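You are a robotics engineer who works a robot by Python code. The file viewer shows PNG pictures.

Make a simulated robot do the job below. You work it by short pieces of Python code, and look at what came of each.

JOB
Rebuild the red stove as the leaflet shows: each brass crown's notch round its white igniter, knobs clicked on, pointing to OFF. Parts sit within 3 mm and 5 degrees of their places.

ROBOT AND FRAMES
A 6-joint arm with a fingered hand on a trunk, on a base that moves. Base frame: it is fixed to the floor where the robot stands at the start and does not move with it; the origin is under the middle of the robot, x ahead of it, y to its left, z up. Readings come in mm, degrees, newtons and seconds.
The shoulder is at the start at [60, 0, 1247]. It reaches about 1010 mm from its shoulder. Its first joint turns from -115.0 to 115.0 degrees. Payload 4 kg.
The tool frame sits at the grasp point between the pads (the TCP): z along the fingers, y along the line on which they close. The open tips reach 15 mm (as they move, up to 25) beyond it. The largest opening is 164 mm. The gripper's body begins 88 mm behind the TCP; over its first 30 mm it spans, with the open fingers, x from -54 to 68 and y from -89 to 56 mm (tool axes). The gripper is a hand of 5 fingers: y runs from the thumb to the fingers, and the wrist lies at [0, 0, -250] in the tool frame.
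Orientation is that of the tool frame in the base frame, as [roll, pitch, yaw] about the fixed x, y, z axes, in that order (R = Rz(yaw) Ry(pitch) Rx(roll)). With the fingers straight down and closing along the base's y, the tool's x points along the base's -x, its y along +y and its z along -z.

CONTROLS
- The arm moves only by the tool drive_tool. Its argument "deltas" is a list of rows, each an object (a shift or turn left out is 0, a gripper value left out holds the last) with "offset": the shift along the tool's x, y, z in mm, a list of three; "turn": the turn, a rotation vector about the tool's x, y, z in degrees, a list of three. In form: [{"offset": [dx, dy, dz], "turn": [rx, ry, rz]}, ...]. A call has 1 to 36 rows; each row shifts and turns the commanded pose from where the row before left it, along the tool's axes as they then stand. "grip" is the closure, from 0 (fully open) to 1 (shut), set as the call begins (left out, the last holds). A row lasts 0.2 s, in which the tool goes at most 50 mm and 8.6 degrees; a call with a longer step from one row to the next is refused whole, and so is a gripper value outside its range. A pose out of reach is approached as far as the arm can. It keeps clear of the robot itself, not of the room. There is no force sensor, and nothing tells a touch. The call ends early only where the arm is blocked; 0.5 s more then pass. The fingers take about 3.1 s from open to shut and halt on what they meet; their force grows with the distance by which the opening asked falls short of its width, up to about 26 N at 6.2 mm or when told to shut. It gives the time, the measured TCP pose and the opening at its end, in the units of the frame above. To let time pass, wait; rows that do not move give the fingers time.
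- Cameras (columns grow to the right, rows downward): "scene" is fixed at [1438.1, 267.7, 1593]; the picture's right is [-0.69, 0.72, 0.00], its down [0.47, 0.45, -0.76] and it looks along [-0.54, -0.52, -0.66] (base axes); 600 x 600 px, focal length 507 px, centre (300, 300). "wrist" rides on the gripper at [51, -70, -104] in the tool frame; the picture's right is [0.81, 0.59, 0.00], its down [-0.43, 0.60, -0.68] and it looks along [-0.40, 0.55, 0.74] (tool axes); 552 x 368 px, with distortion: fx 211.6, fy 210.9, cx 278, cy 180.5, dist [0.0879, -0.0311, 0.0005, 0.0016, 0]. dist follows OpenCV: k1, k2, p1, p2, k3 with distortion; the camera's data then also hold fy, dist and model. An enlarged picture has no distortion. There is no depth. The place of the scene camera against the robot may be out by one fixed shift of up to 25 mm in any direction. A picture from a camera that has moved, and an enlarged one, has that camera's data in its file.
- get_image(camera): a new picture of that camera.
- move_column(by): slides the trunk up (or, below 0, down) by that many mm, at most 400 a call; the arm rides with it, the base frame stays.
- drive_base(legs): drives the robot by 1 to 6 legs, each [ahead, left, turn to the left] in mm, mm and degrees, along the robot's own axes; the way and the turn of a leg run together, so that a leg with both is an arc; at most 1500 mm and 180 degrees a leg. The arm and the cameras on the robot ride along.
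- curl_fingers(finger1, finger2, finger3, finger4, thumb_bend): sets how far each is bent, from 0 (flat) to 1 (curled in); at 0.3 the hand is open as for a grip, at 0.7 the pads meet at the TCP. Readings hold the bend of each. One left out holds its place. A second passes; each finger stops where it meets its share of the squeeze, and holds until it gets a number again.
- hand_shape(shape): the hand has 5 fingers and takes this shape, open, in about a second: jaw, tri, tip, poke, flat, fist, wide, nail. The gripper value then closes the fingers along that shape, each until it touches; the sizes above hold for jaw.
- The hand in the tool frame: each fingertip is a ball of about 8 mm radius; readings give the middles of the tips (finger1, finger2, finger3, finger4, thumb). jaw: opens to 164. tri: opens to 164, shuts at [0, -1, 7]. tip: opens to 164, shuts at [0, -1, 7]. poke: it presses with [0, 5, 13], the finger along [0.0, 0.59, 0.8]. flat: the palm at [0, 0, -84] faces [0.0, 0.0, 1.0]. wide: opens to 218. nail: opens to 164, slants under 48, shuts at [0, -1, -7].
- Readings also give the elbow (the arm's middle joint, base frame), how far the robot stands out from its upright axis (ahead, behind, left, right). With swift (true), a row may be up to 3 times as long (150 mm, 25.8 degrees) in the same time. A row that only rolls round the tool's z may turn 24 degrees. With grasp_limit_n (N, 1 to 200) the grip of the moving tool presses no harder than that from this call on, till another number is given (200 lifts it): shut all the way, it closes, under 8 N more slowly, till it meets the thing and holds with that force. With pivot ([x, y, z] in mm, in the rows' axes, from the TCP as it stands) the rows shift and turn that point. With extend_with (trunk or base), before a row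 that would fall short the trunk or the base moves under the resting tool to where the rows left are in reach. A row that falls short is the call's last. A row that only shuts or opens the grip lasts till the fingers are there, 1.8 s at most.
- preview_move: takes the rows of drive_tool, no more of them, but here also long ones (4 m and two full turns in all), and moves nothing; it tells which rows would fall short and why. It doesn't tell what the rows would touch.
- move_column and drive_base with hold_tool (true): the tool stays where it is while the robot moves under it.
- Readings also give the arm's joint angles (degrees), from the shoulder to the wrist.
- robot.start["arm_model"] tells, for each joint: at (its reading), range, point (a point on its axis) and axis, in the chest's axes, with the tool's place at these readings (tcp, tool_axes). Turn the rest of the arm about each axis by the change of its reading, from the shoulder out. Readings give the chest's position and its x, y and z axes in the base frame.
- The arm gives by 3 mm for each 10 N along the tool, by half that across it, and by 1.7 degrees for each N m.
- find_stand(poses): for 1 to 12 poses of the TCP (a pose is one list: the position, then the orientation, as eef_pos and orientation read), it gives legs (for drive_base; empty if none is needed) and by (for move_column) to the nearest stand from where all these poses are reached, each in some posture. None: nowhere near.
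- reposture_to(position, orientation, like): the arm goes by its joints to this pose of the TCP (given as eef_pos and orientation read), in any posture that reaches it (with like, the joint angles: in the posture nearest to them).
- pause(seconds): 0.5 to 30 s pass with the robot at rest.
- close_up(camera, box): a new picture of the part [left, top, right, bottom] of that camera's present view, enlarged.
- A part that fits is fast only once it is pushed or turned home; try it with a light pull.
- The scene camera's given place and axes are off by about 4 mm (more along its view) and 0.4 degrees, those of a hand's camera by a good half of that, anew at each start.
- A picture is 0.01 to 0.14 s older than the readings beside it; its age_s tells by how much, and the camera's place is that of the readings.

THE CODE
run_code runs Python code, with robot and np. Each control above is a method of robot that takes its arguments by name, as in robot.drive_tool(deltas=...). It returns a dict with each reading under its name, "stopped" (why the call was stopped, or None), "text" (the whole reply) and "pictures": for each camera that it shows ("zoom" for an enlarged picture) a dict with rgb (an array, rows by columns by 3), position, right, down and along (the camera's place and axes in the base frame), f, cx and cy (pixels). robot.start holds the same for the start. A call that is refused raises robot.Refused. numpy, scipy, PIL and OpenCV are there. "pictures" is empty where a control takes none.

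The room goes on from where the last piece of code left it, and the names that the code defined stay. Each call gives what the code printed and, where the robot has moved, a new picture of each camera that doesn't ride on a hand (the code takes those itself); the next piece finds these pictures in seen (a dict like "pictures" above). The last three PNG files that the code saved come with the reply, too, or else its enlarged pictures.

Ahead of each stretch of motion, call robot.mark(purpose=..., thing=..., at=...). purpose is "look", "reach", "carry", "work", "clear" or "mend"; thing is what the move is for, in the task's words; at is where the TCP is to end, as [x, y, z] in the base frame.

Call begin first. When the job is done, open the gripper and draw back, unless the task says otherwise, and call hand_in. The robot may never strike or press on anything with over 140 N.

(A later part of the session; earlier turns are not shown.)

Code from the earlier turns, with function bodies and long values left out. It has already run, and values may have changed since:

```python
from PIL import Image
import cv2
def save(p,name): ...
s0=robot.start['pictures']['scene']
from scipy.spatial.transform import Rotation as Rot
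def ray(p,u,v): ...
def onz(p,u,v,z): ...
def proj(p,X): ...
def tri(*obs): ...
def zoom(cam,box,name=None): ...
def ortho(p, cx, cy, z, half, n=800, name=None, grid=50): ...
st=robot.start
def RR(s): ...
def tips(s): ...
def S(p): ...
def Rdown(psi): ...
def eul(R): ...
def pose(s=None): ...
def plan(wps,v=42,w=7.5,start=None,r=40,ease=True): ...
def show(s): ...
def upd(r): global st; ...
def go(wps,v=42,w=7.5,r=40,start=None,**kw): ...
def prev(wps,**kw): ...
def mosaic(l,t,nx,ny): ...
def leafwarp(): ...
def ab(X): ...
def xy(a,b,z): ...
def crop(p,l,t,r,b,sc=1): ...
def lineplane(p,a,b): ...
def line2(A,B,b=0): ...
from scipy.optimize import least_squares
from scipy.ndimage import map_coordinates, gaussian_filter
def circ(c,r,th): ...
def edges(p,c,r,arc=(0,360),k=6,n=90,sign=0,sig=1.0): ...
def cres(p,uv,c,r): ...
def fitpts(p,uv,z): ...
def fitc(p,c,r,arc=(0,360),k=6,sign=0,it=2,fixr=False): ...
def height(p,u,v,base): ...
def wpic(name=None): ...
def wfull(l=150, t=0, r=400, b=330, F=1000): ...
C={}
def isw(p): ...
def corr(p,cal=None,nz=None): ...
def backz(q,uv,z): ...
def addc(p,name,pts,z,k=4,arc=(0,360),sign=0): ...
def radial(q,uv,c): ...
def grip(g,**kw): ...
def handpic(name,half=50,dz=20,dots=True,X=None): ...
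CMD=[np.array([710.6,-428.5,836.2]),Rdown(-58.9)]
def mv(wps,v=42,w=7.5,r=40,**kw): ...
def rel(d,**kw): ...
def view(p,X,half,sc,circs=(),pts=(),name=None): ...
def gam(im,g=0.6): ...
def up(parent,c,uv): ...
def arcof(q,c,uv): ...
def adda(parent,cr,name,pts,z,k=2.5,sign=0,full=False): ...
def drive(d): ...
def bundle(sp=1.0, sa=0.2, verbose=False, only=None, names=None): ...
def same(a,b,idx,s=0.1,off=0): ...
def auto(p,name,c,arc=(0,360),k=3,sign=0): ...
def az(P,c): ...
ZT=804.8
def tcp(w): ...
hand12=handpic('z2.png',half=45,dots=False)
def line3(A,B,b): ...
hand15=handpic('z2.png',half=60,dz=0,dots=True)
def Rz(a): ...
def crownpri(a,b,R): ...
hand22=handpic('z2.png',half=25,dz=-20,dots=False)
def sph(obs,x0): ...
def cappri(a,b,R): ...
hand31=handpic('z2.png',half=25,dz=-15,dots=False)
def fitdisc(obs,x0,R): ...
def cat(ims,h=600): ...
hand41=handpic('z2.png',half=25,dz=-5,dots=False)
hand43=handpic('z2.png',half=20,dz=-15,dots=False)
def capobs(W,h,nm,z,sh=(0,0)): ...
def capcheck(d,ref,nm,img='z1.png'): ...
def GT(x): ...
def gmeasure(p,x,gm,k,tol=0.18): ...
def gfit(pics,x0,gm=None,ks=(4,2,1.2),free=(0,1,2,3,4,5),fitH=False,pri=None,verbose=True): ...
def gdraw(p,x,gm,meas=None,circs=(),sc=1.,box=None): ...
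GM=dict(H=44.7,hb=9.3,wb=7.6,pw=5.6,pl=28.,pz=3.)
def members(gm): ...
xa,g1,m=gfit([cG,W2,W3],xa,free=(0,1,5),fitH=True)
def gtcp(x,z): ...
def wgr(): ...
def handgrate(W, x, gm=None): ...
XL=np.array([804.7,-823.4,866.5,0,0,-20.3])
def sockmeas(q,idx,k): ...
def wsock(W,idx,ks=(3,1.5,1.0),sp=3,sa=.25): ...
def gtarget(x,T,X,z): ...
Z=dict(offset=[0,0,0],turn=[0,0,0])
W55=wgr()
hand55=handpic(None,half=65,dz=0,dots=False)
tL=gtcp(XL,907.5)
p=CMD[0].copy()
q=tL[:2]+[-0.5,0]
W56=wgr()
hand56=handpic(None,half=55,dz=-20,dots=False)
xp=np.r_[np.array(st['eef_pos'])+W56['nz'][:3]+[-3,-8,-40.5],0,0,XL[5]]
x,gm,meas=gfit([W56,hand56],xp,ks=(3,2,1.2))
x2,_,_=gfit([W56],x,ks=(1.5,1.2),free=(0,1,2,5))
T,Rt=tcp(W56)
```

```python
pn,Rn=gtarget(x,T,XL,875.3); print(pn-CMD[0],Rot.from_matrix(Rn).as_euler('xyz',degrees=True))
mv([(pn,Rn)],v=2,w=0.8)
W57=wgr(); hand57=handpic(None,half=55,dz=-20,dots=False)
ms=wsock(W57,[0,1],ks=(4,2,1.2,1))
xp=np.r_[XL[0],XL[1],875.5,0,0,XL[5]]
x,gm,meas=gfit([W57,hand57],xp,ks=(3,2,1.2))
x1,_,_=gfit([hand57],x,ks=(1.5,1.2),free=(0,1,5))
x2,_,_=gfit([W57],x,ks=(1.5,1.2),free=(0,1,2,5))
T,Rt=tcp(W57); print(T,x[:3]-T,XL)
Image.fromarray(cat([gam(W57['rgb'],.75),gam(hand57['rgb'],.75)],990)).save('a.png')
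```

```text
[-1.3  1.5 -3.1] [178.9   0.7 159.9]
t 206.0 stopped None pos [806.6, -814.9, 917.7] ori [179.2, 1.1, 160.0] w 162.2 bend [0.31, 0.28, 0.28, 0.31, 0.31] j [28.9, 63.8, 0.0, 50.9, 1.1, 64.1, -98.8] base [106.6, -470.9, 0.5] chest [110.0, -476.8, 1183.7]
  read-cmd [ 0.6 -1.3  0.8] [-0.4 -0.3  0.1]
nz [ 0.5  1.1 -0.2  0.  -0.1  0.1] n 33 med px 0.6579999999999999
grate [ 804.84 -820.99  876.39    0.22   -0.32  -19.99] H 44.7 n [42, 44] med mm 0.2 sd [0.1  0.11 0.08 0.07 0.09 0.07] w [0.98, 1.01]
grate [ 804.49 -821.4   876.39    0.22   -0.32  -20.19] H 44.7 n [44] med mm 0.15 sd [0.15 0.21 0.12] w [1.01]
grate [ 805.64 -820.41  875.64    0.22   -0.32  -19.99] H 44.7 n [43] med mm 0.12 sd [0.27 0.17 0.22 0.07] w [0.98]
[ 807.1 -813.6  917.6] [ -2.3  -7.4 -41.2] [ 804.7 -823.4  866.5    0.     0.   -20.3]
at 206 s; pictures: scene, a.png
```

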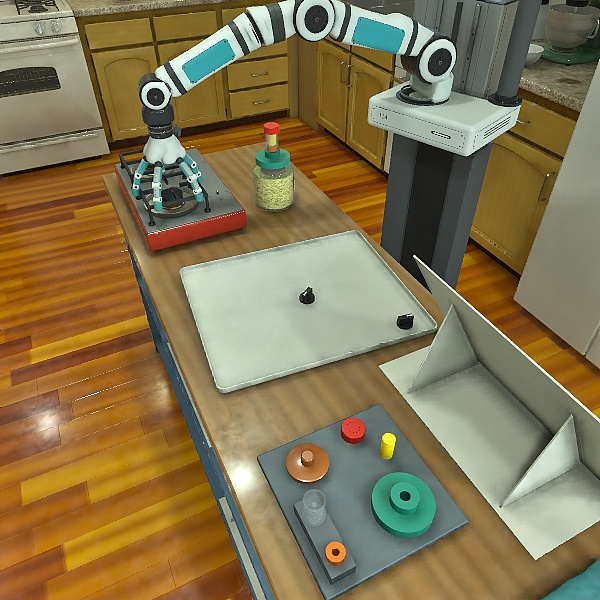

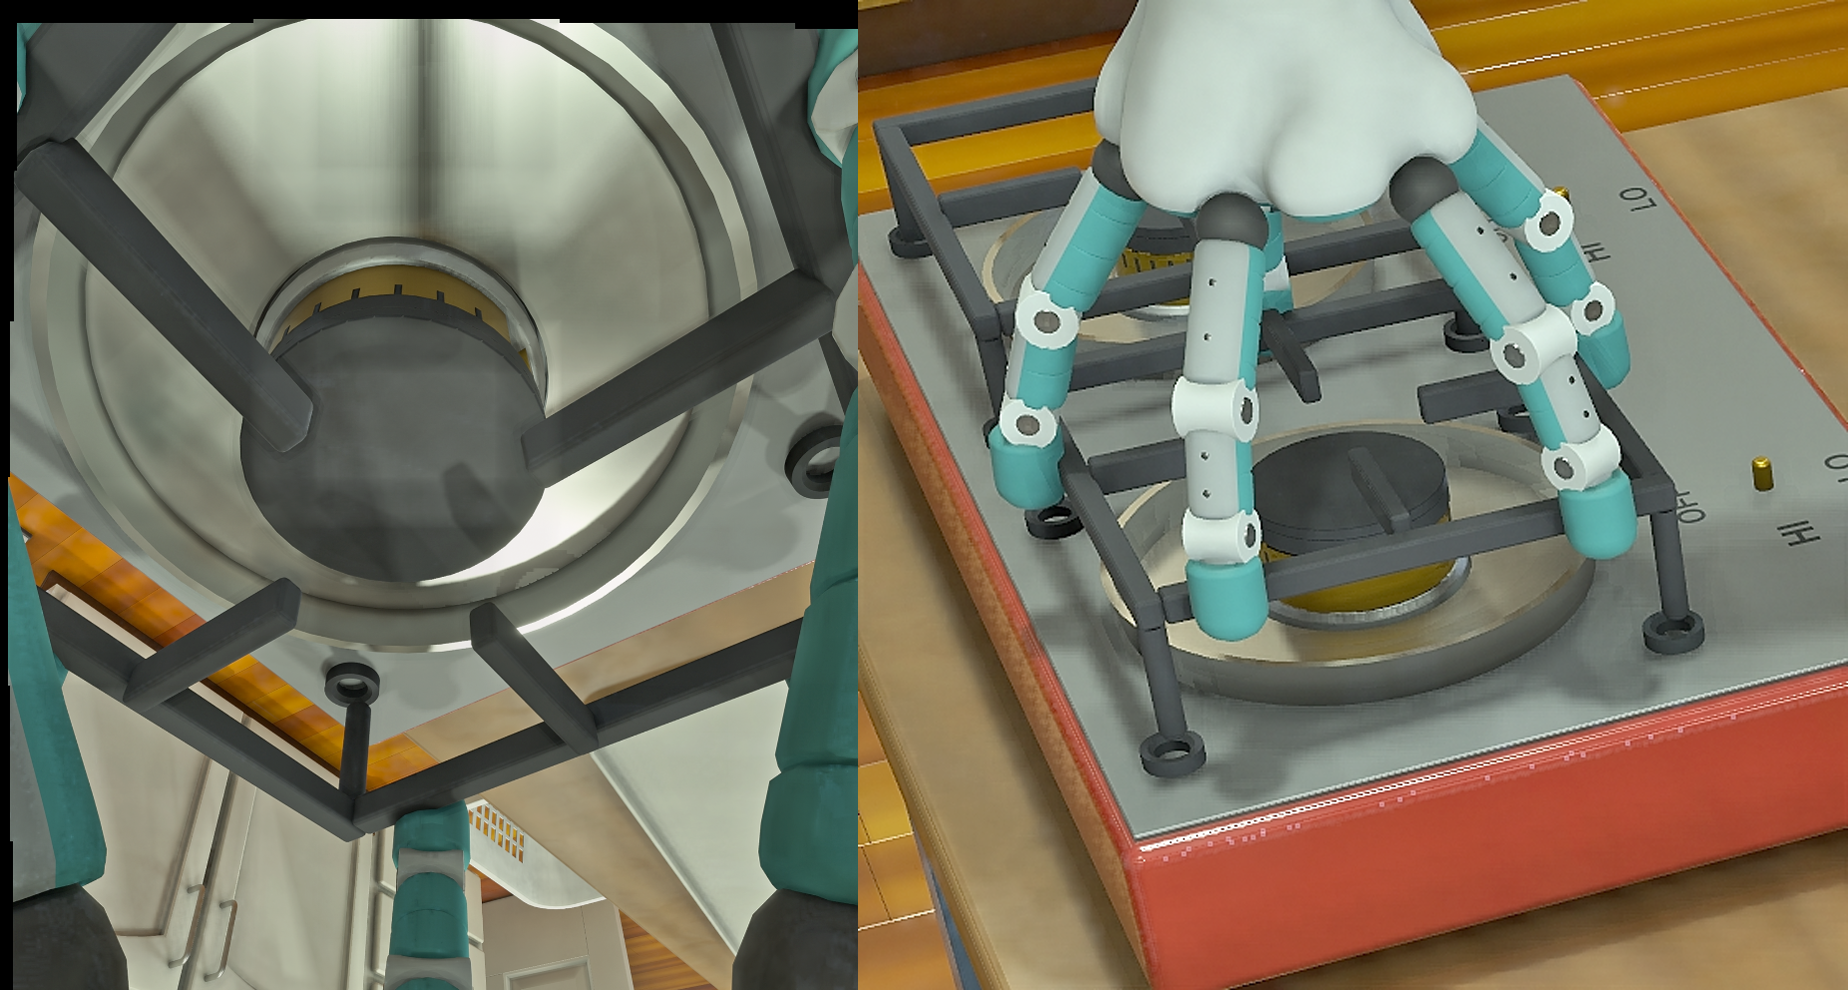

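```python
p=CMD[0].copy()
mv([(p+[0,-1.2,-2],Rot.from_euler('z',-0.1,degrees=True).as_matrix()@CMD[1]),(p+[0,-1.2,-9.6],None)],v=2.5,r=1)
W58=wgr(); hand58=handpic(None,half=55,dz=-10,dots=False)
ms=wsock(W58,[0,1],ks=(4,2,1.2,1))
x,gm,meas=gfit([W58,hand58],np.array(XL,float)+[0,0,1,0,0,0],ks=(3,2,1.2))
Image.fromarray(cat([gam(W58['rgb'],.75),gam(hand58['rgb'],.75)],990)).save('a.png')
```

```text
t 207.4 stopped None pos [807.1, -816.8, 909.0] ori [179.4, 0.9, 159.9] w 162.3 bend [0.31, 0.28, 0.28, 0.31, 0.31] j [28.9, 64.8, 0.0, 50.4, 0.8, 63.8, -98.6] base [106.6, -471.0, 0.5] chest [109.8, -476.8, 1183.7]
  read-cmd [ 1.1 -2.   1.7] [-0.5 -0.   0.1]
nz [ 1.   1.5 -0.3 -0.  -0.1  0.1] n 30 med px 0.602
grate [ 804.26 -822.79  868.15    0.     -0.04  -20.06] H 44.7 n [41, 46] med mm 0.18 sd [0.09 0.1  0.08 0.07 0.09 0.07] w [0.98, 1.0]
at 207 s; pictures: scene, a.png
```

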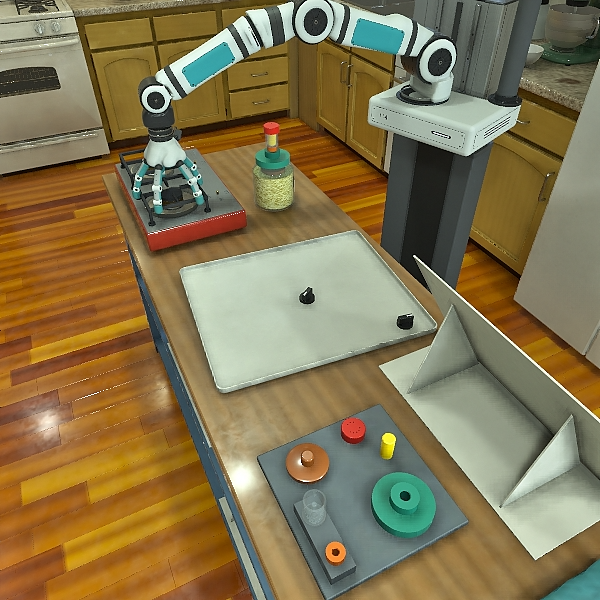

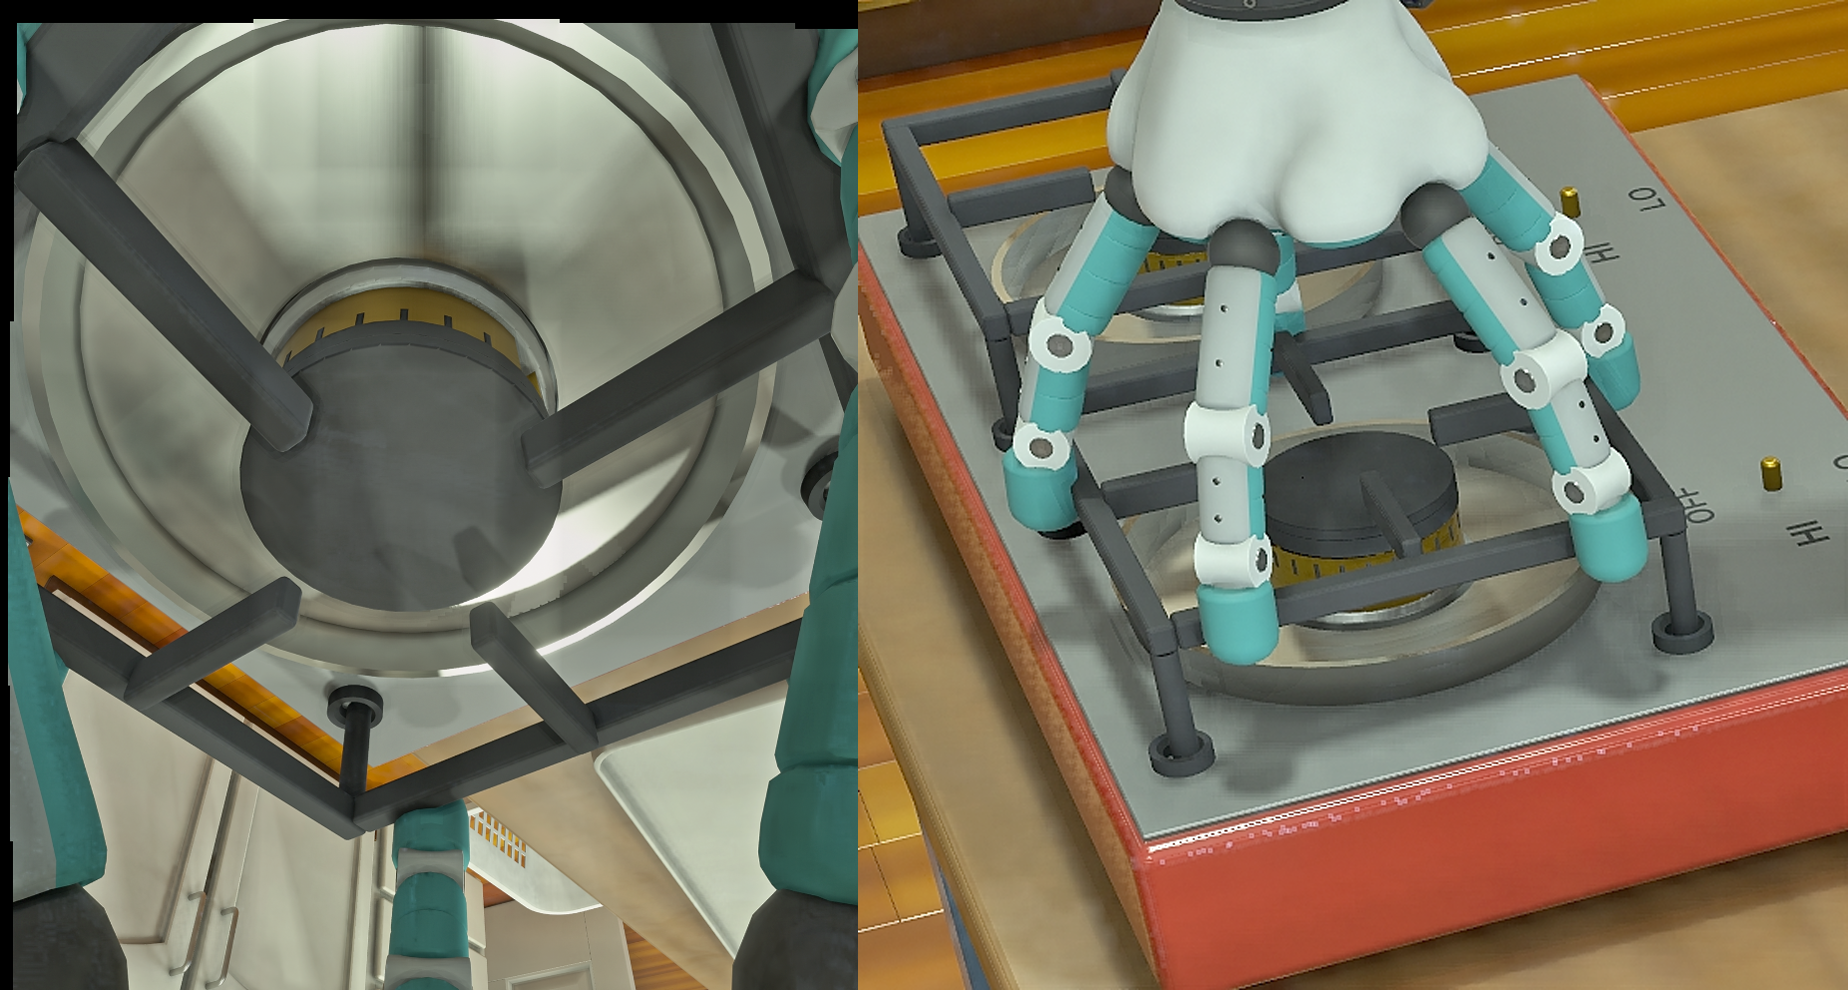

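```python
robot.mark(purpose='clear',thing='grate',at=[float(CMD[0][0]),float(CMD[0][1]),965.])
upd(robot.drive_tool(deltas=[Z]*4,grip=0.147))
def szoom(X,half):
    u,v=proj(corr(s0),np.array(X,float))[0]; return zoom('scene',[u-half,v-half,u+half,v+half])
K2=szoom([790,-336,815],20); K1=szoom([703,-121,815],20); SL=szoom([681,-779,872],20); SS=szoom([608,-976,872],20)
print(K2['rgb'].shape,K2['f'])
Image.fromarray(cat([gam(K2['rgb'],.55),gam(K1['rgb'],.55)],800)).save('a.png')
Image.fromarray(cat([gam(SL['rgb'],.8),gam(SS['rgb'],.8)],800)).save('b.png')
```

```text
t 209.7 stopped None pos [806.9, -816.3, 908.5] ori [179.3, 1.1, 159.9] w 186.3 bend [0.21, 0.21, 0.21, 0.22, 0.08] j [28.9, 64.7, 0.0, 50.7, 1.0, 63.5, -98.9] base [106.6, -470.9, 0.5] chest [109.6, -476.7, 1183.7]
(600, 600, 3) 7600.2
at 210 s; pictures: scene, a.png, b.png
```

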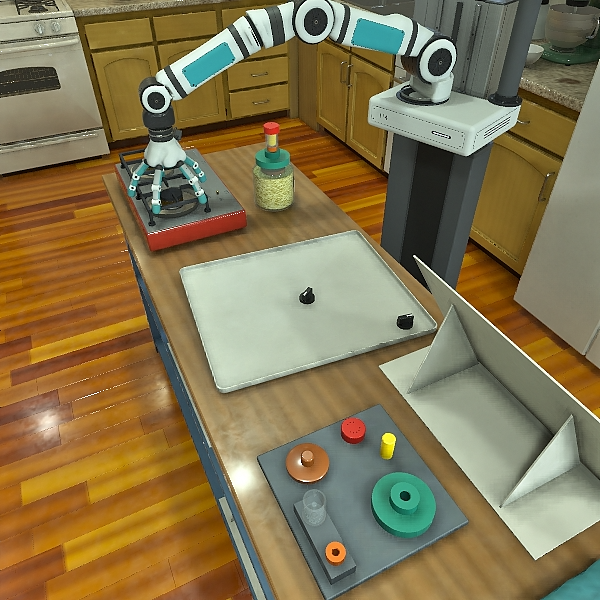

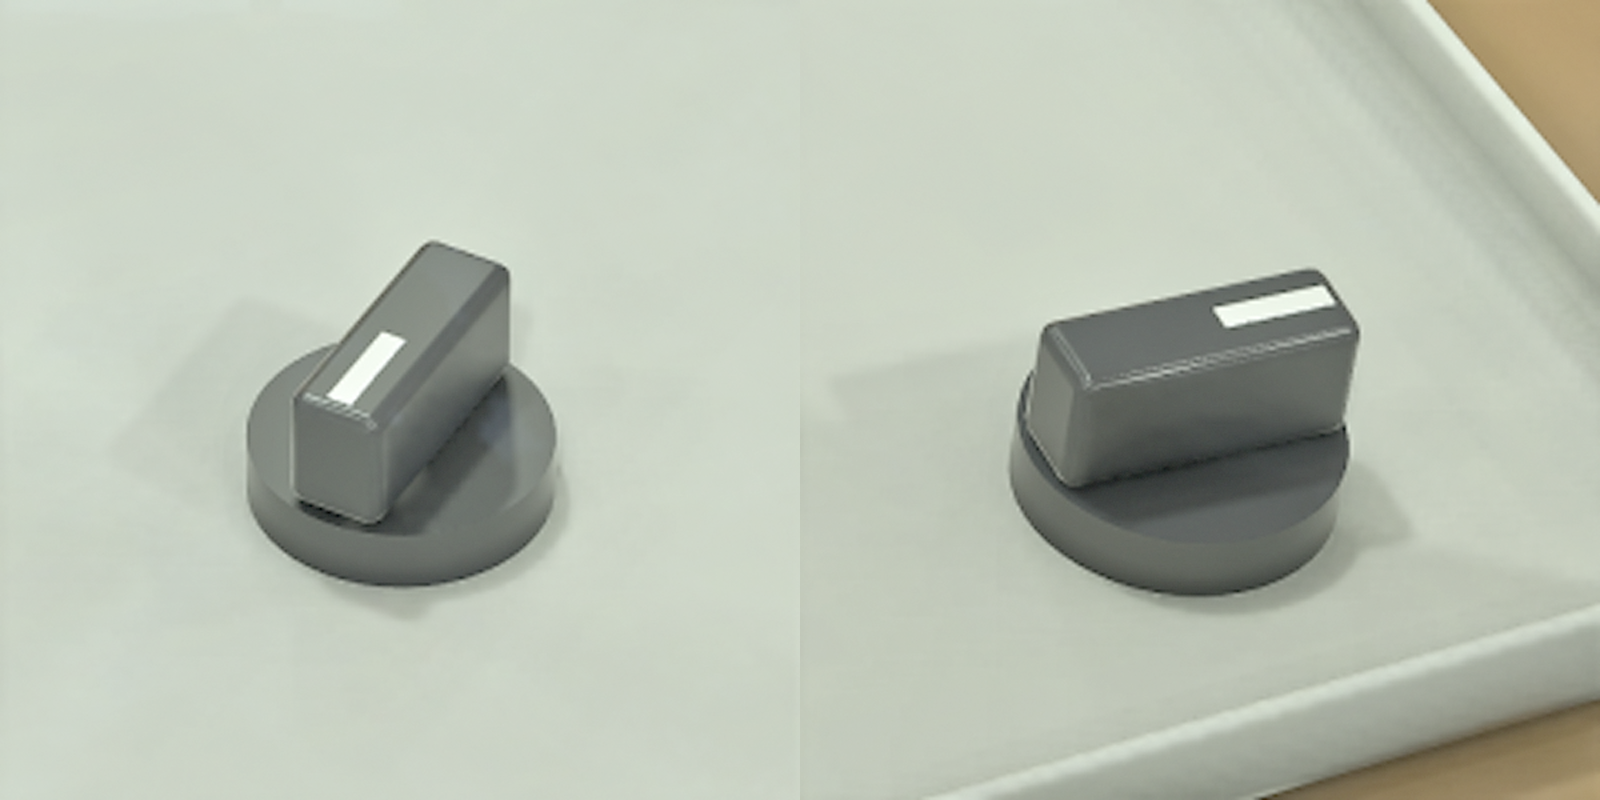

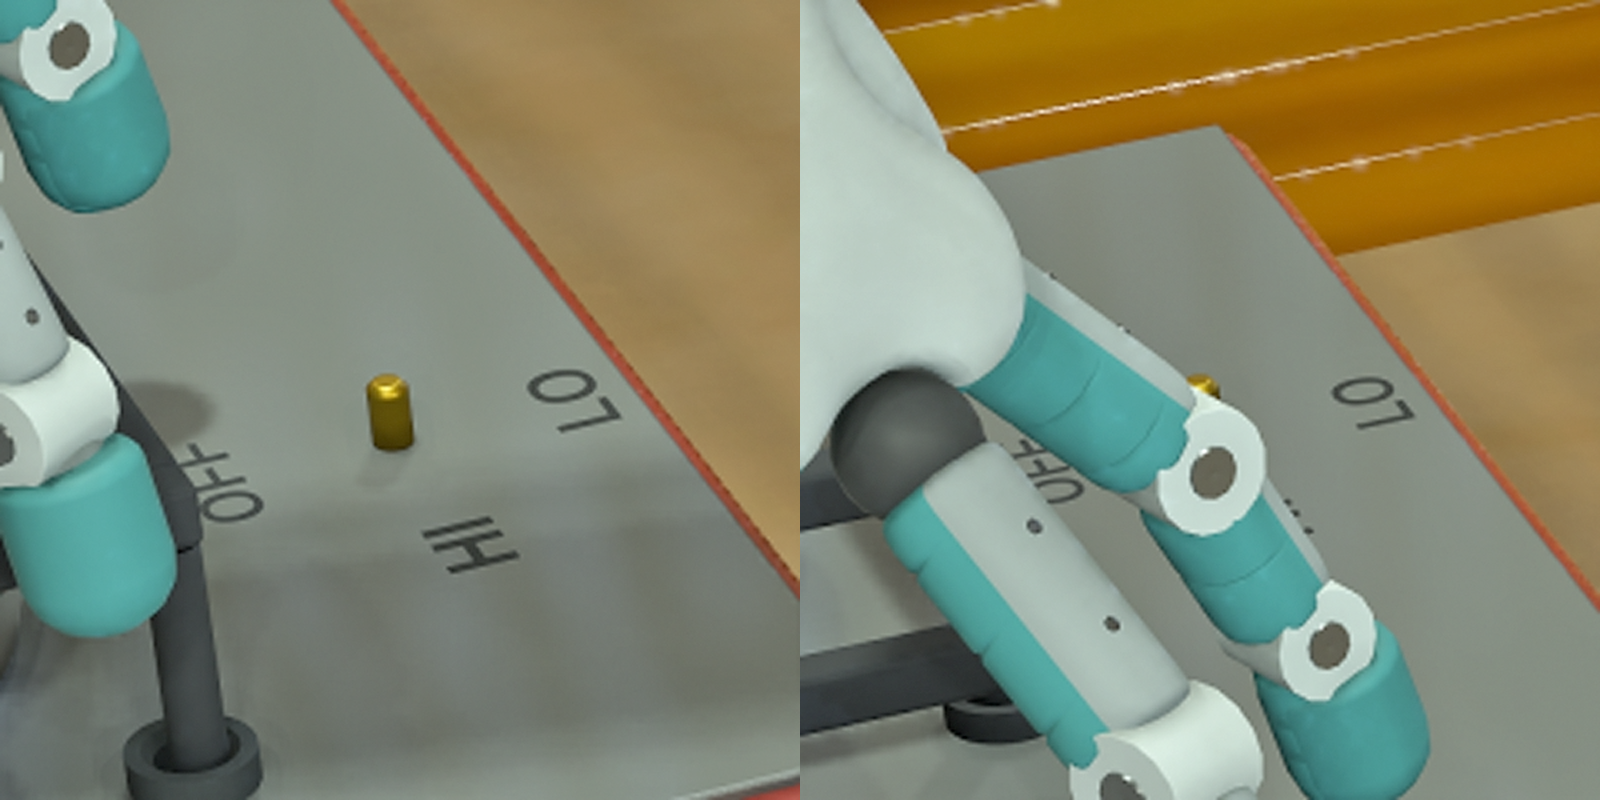

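```python
from scipy.spatial import ConvexHull
KM=dict(R=18.,h0=8.,L=34.,w=12.,H=23.,c=1.5)
def kparts(km):
    th=np.linspace(0,2*np.pi,65)[:-1]
    disc=np.vstack([np.c_[km['R']*np.cos(th),km['R']*np.sin(th),np.full(64,z)] for z in(0,km['h0'])])
    c=km['c']; dirs=np.array([[i,j,k] for i in(-1,0,1) for j in(-1,0,1) for k in(-1,0,1) if (i,j,k)!=(0,0,0)],float); dirs/=np.linalg.norm(dirs,axis=1)[:,None]
    cor=np.array([[i*(km['L']/2-c),j*(km['w']/2-c),z] for i in(-1,1) for j in(-1,1) for z in(km['h0']+c,km['H']-c)])
    bar=(cor[:,None]+c*dirs[None]).reshape(-1,3)
    return disc,bar
def sdpoly(uv,pts):
    h=ConvexHull(uv); return (pts@h.equations[:,:2].T+h.equations[:,2]).max(1)
def ksd(q,x,km,pts):
    R=GT(x); return np.min([sdpoly(proj(q,x[:3]+P@R.T),pts) for P in kparts(km)],0)
def kpoly(q,x,km):
    R=GT(x); out=[]
    for P in kparts(km):
        uv=proj(q,x[:3]+P@R.T); out.append(uv[ConvexHull(uv).vertices])
    return out
def kedges(q,x,km,k,step=1.2,thr=1.0):
    L=gaussian_filter(q['rgb'].astype(float).mean(2),1.0); sat=gaussian_filter(np.ptp(q['rgb'].astype(float),axis=2),1.0); H,Wd=L.shape
    pxmm=q['f']/((x[:3]-q['position'])@q['along']); out=[]
    for poly in kpoly(q,x,km):
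        P=np.vstack([poly,poly[:1]]); s=np.r_[0,np.cumsum(np.linalg.norm(np.diff(P,axis=0),axis=1))]
        for t in np.arange(0,s[-1],step*pxmm):
            i=np.searchsorted(s,t,side='right')-1; d=(P[i+1]-P[i]); d/=np.linalg.norm(d); a=P[i]+d*(t-s[i]); nr=np.array([d[1],-d[0]])
            if (a-poly.mean(0))@nr<0: nr=-nr
            if ksd(q,x,km,a[None])[0]<-0.3*pxmm: continue
            ss=np.arange(-(k+.8)*pxmm,(k+.8)*pxmm,.25); uv=a+ss[:,None]*nr-.5
            if uv.min()<2 or uv[:,0].max()>Wd-3 or uv[:,1].max()>H-3: continue
            pr=map_coordinates(L,[uv[:,1],uv[:,0]],order=1); sp=map_coordinates(sat,[uv[:,1],uv[:,0]],order=1); g=np.gradient(pr)*pxmm/4; m=int(.8*pxmm*4); j=m+np.argmax(g[m:-m])
            if m<j<len(g)-m-1 and g[j]>thr and pr[j-m]<85 and sp[j-m]<22 and sp[j+m-1]<45: out.append(a+ss[j]*nr)
    return np.array(out),pxmm
def kfit(items,km,fitk=(),free=(0,1,5),ks=(4,2,1),verbose=True,pri=None):
    # items: list of (pics, x0)
    xs=[np.array(x,float) for p,x in items]; km=dict(km); free=list(free); nf=len(free)
    for k in ks:
        E=[[(corr(p),)+kedges(corr(p),x,km,k) for p in pics] for (pics,_),x in zip(items,xs)]
        def un(v):
            X=[x.copy() for x in xs]
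            for i,x in enumerate(X): x[free]=v[i*nf:(i+1)*nf]
            k2=dict(km); k2.update(dict(zip(fitk,v[len(xs)*nf:]))); return X,k2
        def F(v):
            X,k2=un(v); r=[ksd(q,x,k2,e)/pm/.15 for x,Ei in zip(X,E) for q,e,pm in Ei if len(e)]
            if pri: r+=[np.atleast_1d(pri(x)) for x in X]
            return np.concatenate(r)
        s=least_squares(F,np.r_[np.concatenate([x[free] for x in xs]),[km[n] for n in fitk]],loss='cauchy',f_scale=1.5,diff_step=1e-5); xs,km=un(s.x)
    if verbose:
        with np.printoptions(precision=2): print(xs,{k:round(float(v),2) for k,v in km.items()},'med',round(np.median(abs(s.fun))*.15,3),[[len(e[1]) for e in Ei] for Ei in E],'sd',np.sqrt(np.diag(np.linalg.pinv(s.jac.T@s.jac))))
    return xs,km,E
def kdraw(p,x,km,E=None,g=.6,sc=1):
    q=corr(p); im=gam(p['rgb'],g).copy()
    if sc!=1: im=cv2.resize(im,None,fx=sc,fy=sc,interpolation=cv2.INTER_CUBIC)
    for poly in kpoly(q,x,km): cv2.polylines(im,[np.round((poly*sc-.5)*16).astype(np.int32)],True,(255,0,255),1,cv2.LINE_AA,4)
    if E is not None:
        for a in E*sc: cv2.circle(im,(int(a[0]),int(a[1])),1,(0,255,0),-1)
    return im
xs,KM,E=kfit([([K2],[790,-336,ZT,0,0,15]),([K1],[703,-121,ZT,0,0,160])],KM,fitk=('R','h0','L','w','H'),ks=(4,3,2,1))
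xk2,xk1=xs
Image.fromarray(cat([kdraw(K2,xk2,KM,E[0][0][1]),kdraw(K1,xk1,KM,E[1][0][1])],800)).save('a.png')
def markfit(p,x,km,thr=200):
    q=corr(p); R=GT(x); c=x[:3]+R@[0,0,km['H']]; n=R[:,2]
    g=np.arange(-17,17,.05); h=np.arange(-5,5,.05); G,Hh=np.meshgrid(g,h); P=c+np.stack([G.ravel(),Hh.ravel(),0*G.ravel()],1)@R.T
    uv=proj(q,P)-.5; L=map_coordinates(q['rgb'].astype(float).mean(2),[uv[:,1],uv[:,0]],order=1).reshape(G.shape)
    t=(np.percentile(L,97)+np.percentile(L,30))/2; m=(L>t).astype(np.uint8)
    nl,lab,stt,cen=cv2.connectedComponentsWithStats(m); i=1+np.argmax(stt[1:,4]); m=lab==i
    pts=np.c_[G[m],Hh[m]]; mu=pts.mean(0); w,v=np.linalg.eigh(np.cov(pts.T)); a=np.degrees(np.arctan(v[1,1]/v[0,1]))
    print('mark centre',mu.round(2),'size',np.sqrt(12*w).round(2),'angle',round(a,2)); return mu,a
markfit(K2,xk2,KM); markfit(K1,xk1,KM)
```

```text
[array([ 790.17, -335.94,  804.8 ,    0.  ,    0.  ,   14.37]), array([ 704.05, -122.51,  804.8 ,    0.  ,    0.  ,  149.93])] {'R': 17.94, 'h0': 8.13, 'L': 33.69, 'w': 11.66, 'H': 23.82, 'c': 1.5} med 0.034 [[98], [101]] sd [0.05 0.04 0.27 0.05 0.03 0.25 0.03 0.11 0.1  0.09 0.07]
mark centre [ 8.1 -0.2] size [ 3.1 13.2] angle -0.07
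mark centre [8.8 0.4] size [ 3.1 13.1] angle -0.01
at 210 s; pictures: a.png
```

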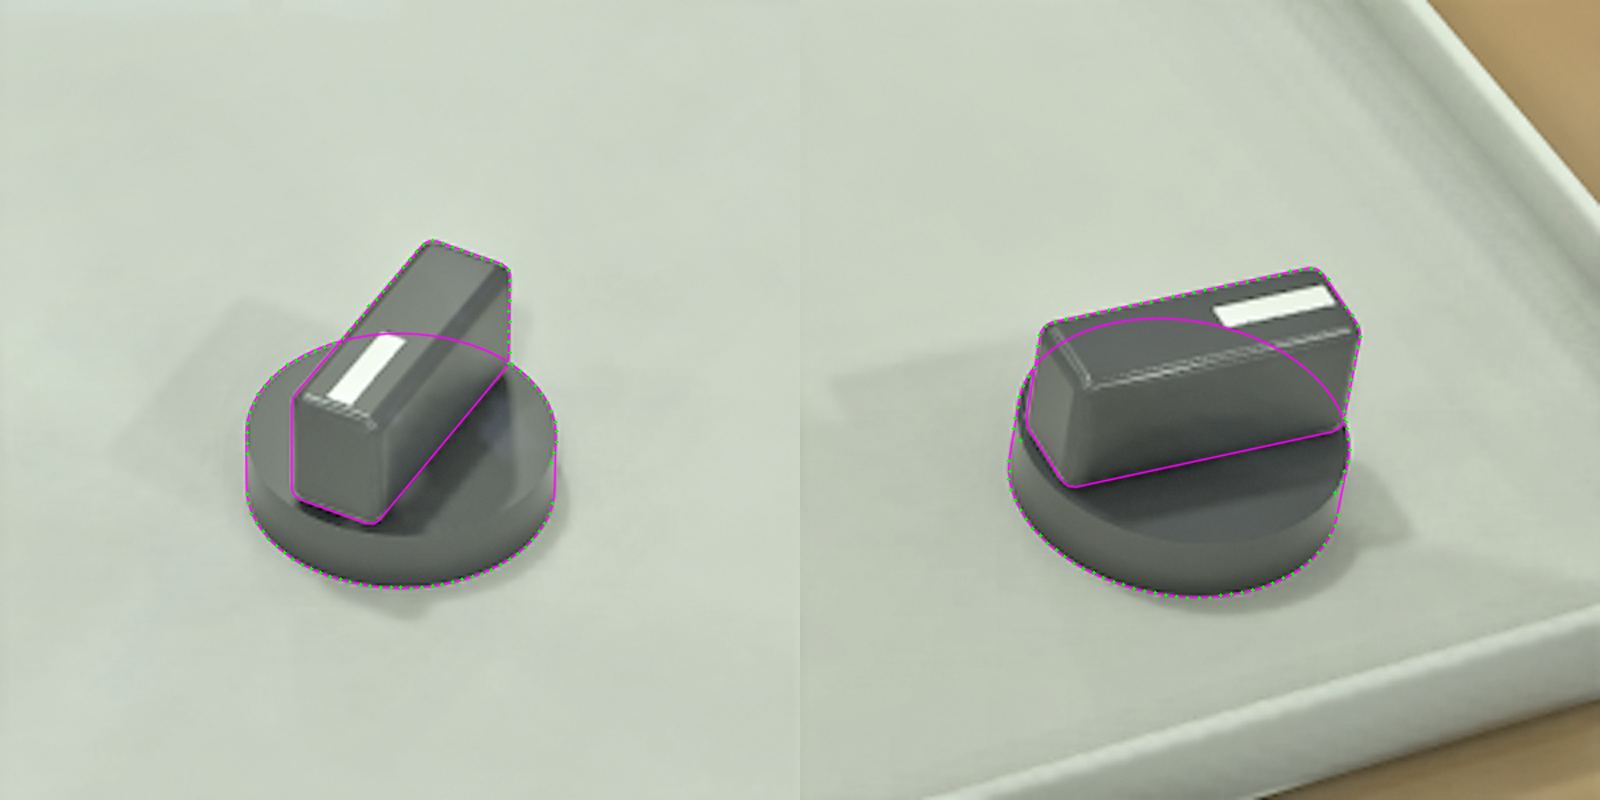

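```python
for n,p in list(globals().items()):
    if isinstance(p,dict) and 'st' in p and 'rgb' in p and isinstance(p['st'],dict):
        f=np.array(p['st']['fingertips']); print(n,'w' if isw(p) else 's',p['st'].get('shape'),p['st'].get('width'),p['st'].get('bend'),np.hypot(f[:,0],f[:,1]).round(0),f[:,2].round(0),p['st']['orientation'][2])
for n in ['holeA','holeA_b','rimA','hA6','rA6','hA7','rimB','hB9','hB10','capL','capS','discL','c40']: print(n,C[n])
```

```text
. 77. 79. 79. 78.] [8. 8. 7. 7. 7.] 123.8
hand6 s jaw 141.4 [0.37, 0.36, 0.35, 0.36, 0.36] [76. 77. 79. 79. 78.] [8. 8. 7. 7. 7.] 123.8
bLw w None None None [76. 77. 79. 79. 78.] [8. 8. 7. 7. 7.] 123.8
W7 w None None None [76. 78. 79. 79. 78.] [8. 7. 7. 7. 7.] 123.8
b7 w None None None [76. 78. 79. 79. 78.] [8. 7. 7. 7. 7.] 123.8
hand7 s jaw 141.3 [0.37, 0.36, 0.35, 0.36, 0.36] [76. 78. 79. 79. 78.] [8. 7. 7. 7. 7.] 123.8
W8 w None None None [86. 88. 86. 86. 87.] [8. 6. 7. 7. 7.] 154.7
pL s tri 74.0 [0.0, 0.52, 0.52, 0.0, 0.52] [119.  45.  45. 116.  45.] [-11.   6.   7.  -9.   7.] -135.1
W9 w None None None [68. 69. 69. 66. 68.] [6. 6. 7. 6. 7.] 154.8
b9 w None None None [68. 69. 69. 66. 68.] [6. 6. 7. 6. 7.] 154.8
hand9 s jaw 119.3 [0.41, 0.4, 0.41, 0.41, 0.41] [68. 69. 69. 66. 68.] [6. 6. 7. 6. 7.] 154.8
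W10 w None None None [68. 69. 69. 66. 68.] [6. 6. 7. 6. 7.] 154.8
b10 w None None None [68. 69. 69. 66. 68.] [6. 6. 7. 6. 7.] 154.8
hand10 s jaw 119.3 [0.41, 0.4, 0.41, 0.41, 0.41] [68. 69. 69. 66. 68.] [6. 6. 7. 6. 7.] 154.8
W11 w None None None [78. 78. 79. 78. 78.] [8. 6. 7. 7. 7.] -11.1
pS s tri 76.2 [0.0, 0.52, 0.52, 0.0, 0.51] [117.  45.  45. 119.  46.] [-10.   6.   7. -11.   5.] 130.1
W12 w None None None [30. 29. 37. 52. 40.] [7. 7. 7. 5. 8.] -11.0
hand12 s jaw 59.9 [0.59, 0.6, 0.56, 0.49, 0.55] [30. 29. 37. 52. 40.] [7. 7. 7. 5. 8.] -11.0
W13 w None None None [24. 24. 36. 48. 39.] [6. 5. 6. 6. 6.] -11.0
hand13 s jaw 58.5 [0.62, 0.63, 0.57, 0.51, 0.55] [24. 24. 36. 48. 39.] [6. 5. 6. 6. 6.] -11.0
W14 w None None None [54. 55. 55. 64. 56.] [6. 6. 7. 6. 6.] -11.0
hand14 s jaw 96.9 [0.47, 0.47, 0.47, 0.43, 0.47] [54. 55. 55. 64. 56.] [6. 6. 7. 6. 6.] -11.0
W15 w None None None [119.  49.  49. 119.  49.] [-11.   6.   7. -11.   7.] -11.8
hand15 s tri 82.7 [0.0, 0.5, 0.5, 0.0, 0.5] [119.  49.  49. 119.  49.] [-11.   6.   7. -11.   7.] -11.8
W16 w None None None [117.  34.  37. 119.  35.] [-10.   5.   6. -10.   6.] -11.8
hand16 s tri 57.9 [0.0, 0.57, 0.56, 0.0, 0.56] [117.  34.  37. 119.  35.] [-10.   5.   6. -10.   6.] -11.8
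W17 w None None None [93. 34. 37. 95. 35.] [6. 5. 6. 5. 6.] 105.5
hand17 s tri 56.8 [0.27, 0.58, 0.56, 0.26, 0.56] [93. 34. 37. 95. 35.] [6. 5. 6. 5. 6.] 105.5
v17 w None None None [93. 34. 37. 95. 35.] [6. 5. 6. 5. 6.] 105.5
W18 w None None None [93. 34. 36. 94. 35.] [6. 5. 5. 4. 6.] 104.6
hand18 s tri 56.6 [0.27, 0.58, 0.56, 0.27, 0.56] [93. 34. 36. 94. 35.] [6. 5. 5. 4. 6.] 104.6
W19 w None None None [93. 34. 36. 94. 35.] [6. 5. 5. 4. 6.] 104.7
hand19 s tri 56.6 [0.27, 0.58, 0.56, 0.27, 0.56] [93. 34. 36. 94. 35.] [6. 5. 5. 4. 6.] 104.7
W20 w None None None [119.  45.  45. 116.  45.] [-11.   6.   7.  -9.   7.] -135.1
W21 w None None None [106.  30.  29. 107.  27.] [-2.  6.  6. -2.  6.] -135.1
W22 w None None None [ 99.  30.  28. 105.  27.] [4. 6. 7. 0. 6.] 104.7
hand22 s tri 41.9 [0.21, 0.59, 0.6, 0.17, 0.6] [ 99.  30.  28. 105.  27.] [4. 6. 7. 0. 6.] 104.7
W23 w None None None [ 99.  30.  28. 105.  27.] [4. 6. 7. 0. 6.] 104.7
hand23 s tri 41.4 [0.21, 0.59, 0.6, 0.17, 0.6] [ 99.  30.  28. 105.  27.] [4. 6. 7. 0. 6.] 104.7
W24 w None None None [117.  45.  45. 119.  46.] [-10.   6.   7. -11.   5.] 130.1
W25 w None None None [117.  45.  45. 119.  46.] [-10.   6.   7. -11.   5.] 130.1
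W26 w None None None [108.  36.  36. 111.  34.] [-2.  6.  7. -5.  7.] 130.2
W27 w None None None [93. 36. 37. 94. 34.] [6. 6. 5. 4. 6.] 130.2
hand27 s tri 54.1 [0.27, 0.56, 0.56, 0.27, 0.57] [93. 36. 37. 94. 34.] [6. 6. 5. 4. 6.] 130.2
W28 w None None None [93. 36. 37. 94. 34.] [6. 7. 5. 4. 7.] 130.1
hand28 s tri 53.2 [0.27, 0.57, 0.57, 0.27, 0.58] [93. 36. 37. 94. 34.] [6. 7. 5. 4. 7.] 130.1
W29 w None None None [119.  43.  43. 118.  43.] [-10.   7.   6. -10.   6.] 140.1
pL2 s tri 70.7 [0.0, 0.53, 0.53, 0.0, 0.52] [119.  43.  43. 118.  43.] [-10.   7.   6. -10.   6.] 140.1
W30 w None None None [118.  32.  33. 118.  32.] [-10.   6.   7. -10.   7.] 140.1
W31 w None None None [94. 30. 28. 94. 27.] [5. 6. 6. 5. 6.] 130.1
hand31 s tri 43.6 [0.27, 0.59, 0.6, 0.28, 0.6] [94. 30. 28. 94. 27.] [5. 6. 6. 5. 6.] 130.1
W32 w None None None [94. 20. 19. 94. 16.] [5. 3. 3. 5. 2.] 130.2
W33 w None None None [117.  20.  20. 117.  20.] [ -9.   6.   6. -10.   6.] 130.1
W34 w None None None [ 57.  91.  93.  55. 119.] [ 14.   5.   5.  13. -13.] 133.6
W35 w None None None [ 41. 117. 116.  37. 118.] [  9. -10.  -9.   6. -13.] 133.6
W36 w None None None [ 37. 117. 116.  37. 118.] [  7. -10.  -9.   6. -13.] 133.6
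W37 w None None None [ 31. 117. 116.  30. 118.] [ 10. -10.  -9.  11. -13.] 133.7
W38 w None None None [ 31. 117. 116.  30. 118.] [ 10. -10.  -9.  11. -13.] 133.6
W39 w None None None [ 31. 117. 116.  30. 118.] [ 10. -10.  -9.  11. -13.] 108.4
hand39 s fingers 100.7 [0.57, 0.06, 0.08, 0.58, 0.0] [ 31. 117. 116.  30. 118.] [ 10. -10.  -9.  11. -13.] 108.4
W40 w None None None [ 40. 117. 116.  37. 118.] [  8. -10.  -9.   9. -13.] 108.4
hand40 s fingers 100.2 [0.54, 0.06, 0.08, 0.55, 0.0] [ 40. 117. 116.  37. 118.] [  8. -10.  -9.   9. -13.] 108.4
W41 w None None None [119.  39.  38. 117.  38.] [-11.   7.   6.  -8.   6.] 71.1
hand41 s tri 60.8 [0.0, 0.55, 0.55, 0.0, 0.55] [119.  39.  38. 117.  38.] [-11.   7.   6.  -8.   6.] 71.1
W42 w None None None [ 95.  28.  29. 101.  28.] [5. 6. 6. 2. 6.] 71.1
hand42 s tri 42.2 [0.27, 0.6, 0.6, 0.2, 0.6] [ 95.  28.  29. 101.  28.] [5. 6. 6. 2. 6.] 71.1
W43 w None None None [ 95.  28.  29. 101.  28.] [5. 6. 6. 2. 6.] 71.0
hand43 s tri 42.2 [0.27, 0.6, 0.6, 0.2, 0.6] [ 95.  28.  29. 101.  28.] [5. 6. 6. 2. 6.] 71.0
pS2 s tri 73.5 [0.0, 0.52, 0.52, 0.0, 0.52] [118.  45.  45. 118.  45.] [-11.   7.   7. -10.   7.] 71.0
W46 w None None None [101. 100. 100. 102. 100.] [-1. -0.  0.  0.  0.] 154.3
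W47 w None None None [90. 92. 91. 87. 92.] [6. 4. 4. 6. 5.] 154.3
hand47 s wide 158.7 [0.3, 0.29, 0.29, 0.31, 0.31] [90. 92. 91. 87. 92.] [6. 4. 4. 6. 5.] 154.3
W48 w None None None [90. 90. 92. 87. 93.] [6. 4. 4. 7. 3.] 154.3
W49 w None None None [89. 91. 92. 87. 93.] [6. 4. 5. 7. 3.] 160.1
hand49 s wide 158.8 [0.3, 0.29, 0.29, 0.31, 0.31] [89. 91. 92. 87. 93.] [6. 4. 5. 7. 3.] 160.1
W w None None None [89. 91. 92. 87. 93.] [6. 4. 5. 7. 3.] 160.1
W50 w None None None [89. 92. 92. 87. 93.] [6. 4. 5. 7. 3.] 160.0
hand50 s wide 158.8 [0.3, 0.29, 0.29, 0.31, 0.31] [89. 92. 92. 87. 93.] [6. 4. 5. 7. 3.] 160.0
W51 w None None None [89. 92. 92. 87. 93.] [6. 5. 5. 7. 3.] 159.9
hand51 s wide 158.8 [0.3, 0.29, 0.29, 0.31, 0.31] [89. 92. 92. 87. 93.] [6. 5. 5. 7. 3.] 159.9
hand52 s wide 185.8 [0.21, 0.22, 0.22, 0.21, 0.05] [101. 101. 101. 100. 102.] [-0. -1. -1. -0.  0.] 159.9
hand53 s wide 185.8 [0.21, 0.22, 0.22, 0.21, 0.05] [101. 101. 101. 100. 102.] [-0. -1. -1. -0.  0.] 159.8
W54 w None None None [101. 101. 101. 100. 102.] [-0. -1. -1. -0.  0.] 153.9
hand54 s wide 185.8 [0.21, 0.22, 0.22, 0.21, 0.05] [101. 101. 101. 100. 102.] [-0. -1. -1. -0.  0.] 153.9
W55 w None None None [89. 92. 94. 89. 91.] [7. 4. 4. 7. 5.] 154.0
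hand55 s wide 160.1 [0.31, 0.28, 0.28, 0.31, 0.31] [89. 92. 94. 89. 91.] [7. 4. 4. 7. 5.] 154.0
W56 w None None None [89. 92. 93. 89. 92.] [6. 4. 4. 7. 5.] 159.5
hand56 s wide 159.8 [0.31, 0.28, 0.28, 0.31, 0.31] [89. 92. 93. 89. 92.] [6. 4. 4. 7. 5.] 159.5
W57 w None None None [89. 93. 94. 89. 92.] [7. 5. 4. 7. 5.] 160.0
hand57 s wide 162.2 [0.31, 0.28, 0.28, 0.31, 0.31] [89. 93. 94. 89. 92.] [7. 5. 4. 7. 5.] 160.0
W58 w None None None [89. 93. 94. 89. 92.] [7. 4. 4. 7. 5.] 159.9
hand58 s wide 162.3 [0.31, 0.28, 0.28, 0.31, 0.31] [89. 93. 94. 89. 92.] [7. 4. 4. 7. 5.] 159.9
holeA [ 710.1 -431.4  807.1   33.9]
holeA_b [ 709.2 -430.4  807.1   33.8]
rimA [ 710.3 -431.4  819.6   73.8]
hA6 [ 801.9 -826.5  923.4   34. ]
rA6 [ 802.1 -828.   934.6   73.8]
hA7 [ 803.3 -823.1  879.4   33.9]
rimB [ 810.4 -224.   819.5   63.9]
hB9 [  723.8 -1016.5   903.1    27. ]
hB10 [  731.  -1021.1   879.4    27. ]
capL [ 590.5 -334.6  813.3   30. ]
capS [ 726.3 -309.6  813.2   23. ]
discL [ 804.3 -824.1  871.3   32.5]
c40 [ 640.9 -878.4  876.    23. ]
at 210 s; pictures: none, as the robot has not moved
```

```python
def fgrid(p,fis):
    q=corr(p); im=cv2.resize(gam(p['rgb'],.8),None,fx=1.6,fy=1.6,interpolation=cv2.INTER_CUBIC); s=p['st']; R=RR(s); P=np.array(s['eef_pos']); f=np.array(s['fingertips'])
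    cols=[(255,0,255),(255,255,0),(255,80,0)]
    for fi,col in zip(fis,cols):
        e=np.r_[f[fi,:2],0]; e/=np.linalg.norm(e)
        for r in range(0,121,20):
            for z in range(-100,21,20):
                a=proj(q,P+R@(e*r+[0,0,z]))[0]*1.6; cv2.circle(im,(int(a[0]),int(a[1])),3 if (r==0 or z==0) else 2,col,-1)
    for a in proj(q,tips(s))*1.6: cv2.circle(im,(int(a[0]),int(a[1])),3,(255,0,0),-1)
    return im
Image.fromarray(np.hstack([fgrid(hand43,[]),fgrid(hand31,[])])).save('a.png')
Image.fromarray(np.hstack([fgrid(hand41,[]),fgrid(hand22,[])])).save('b.png')
Image.fromarray(np.hstack([fgrid(hand12,[]),fgrid(hand15,[])])).save('c.png')
```

```text
at 210 s; pictures: a.png, b.png, c.png
```

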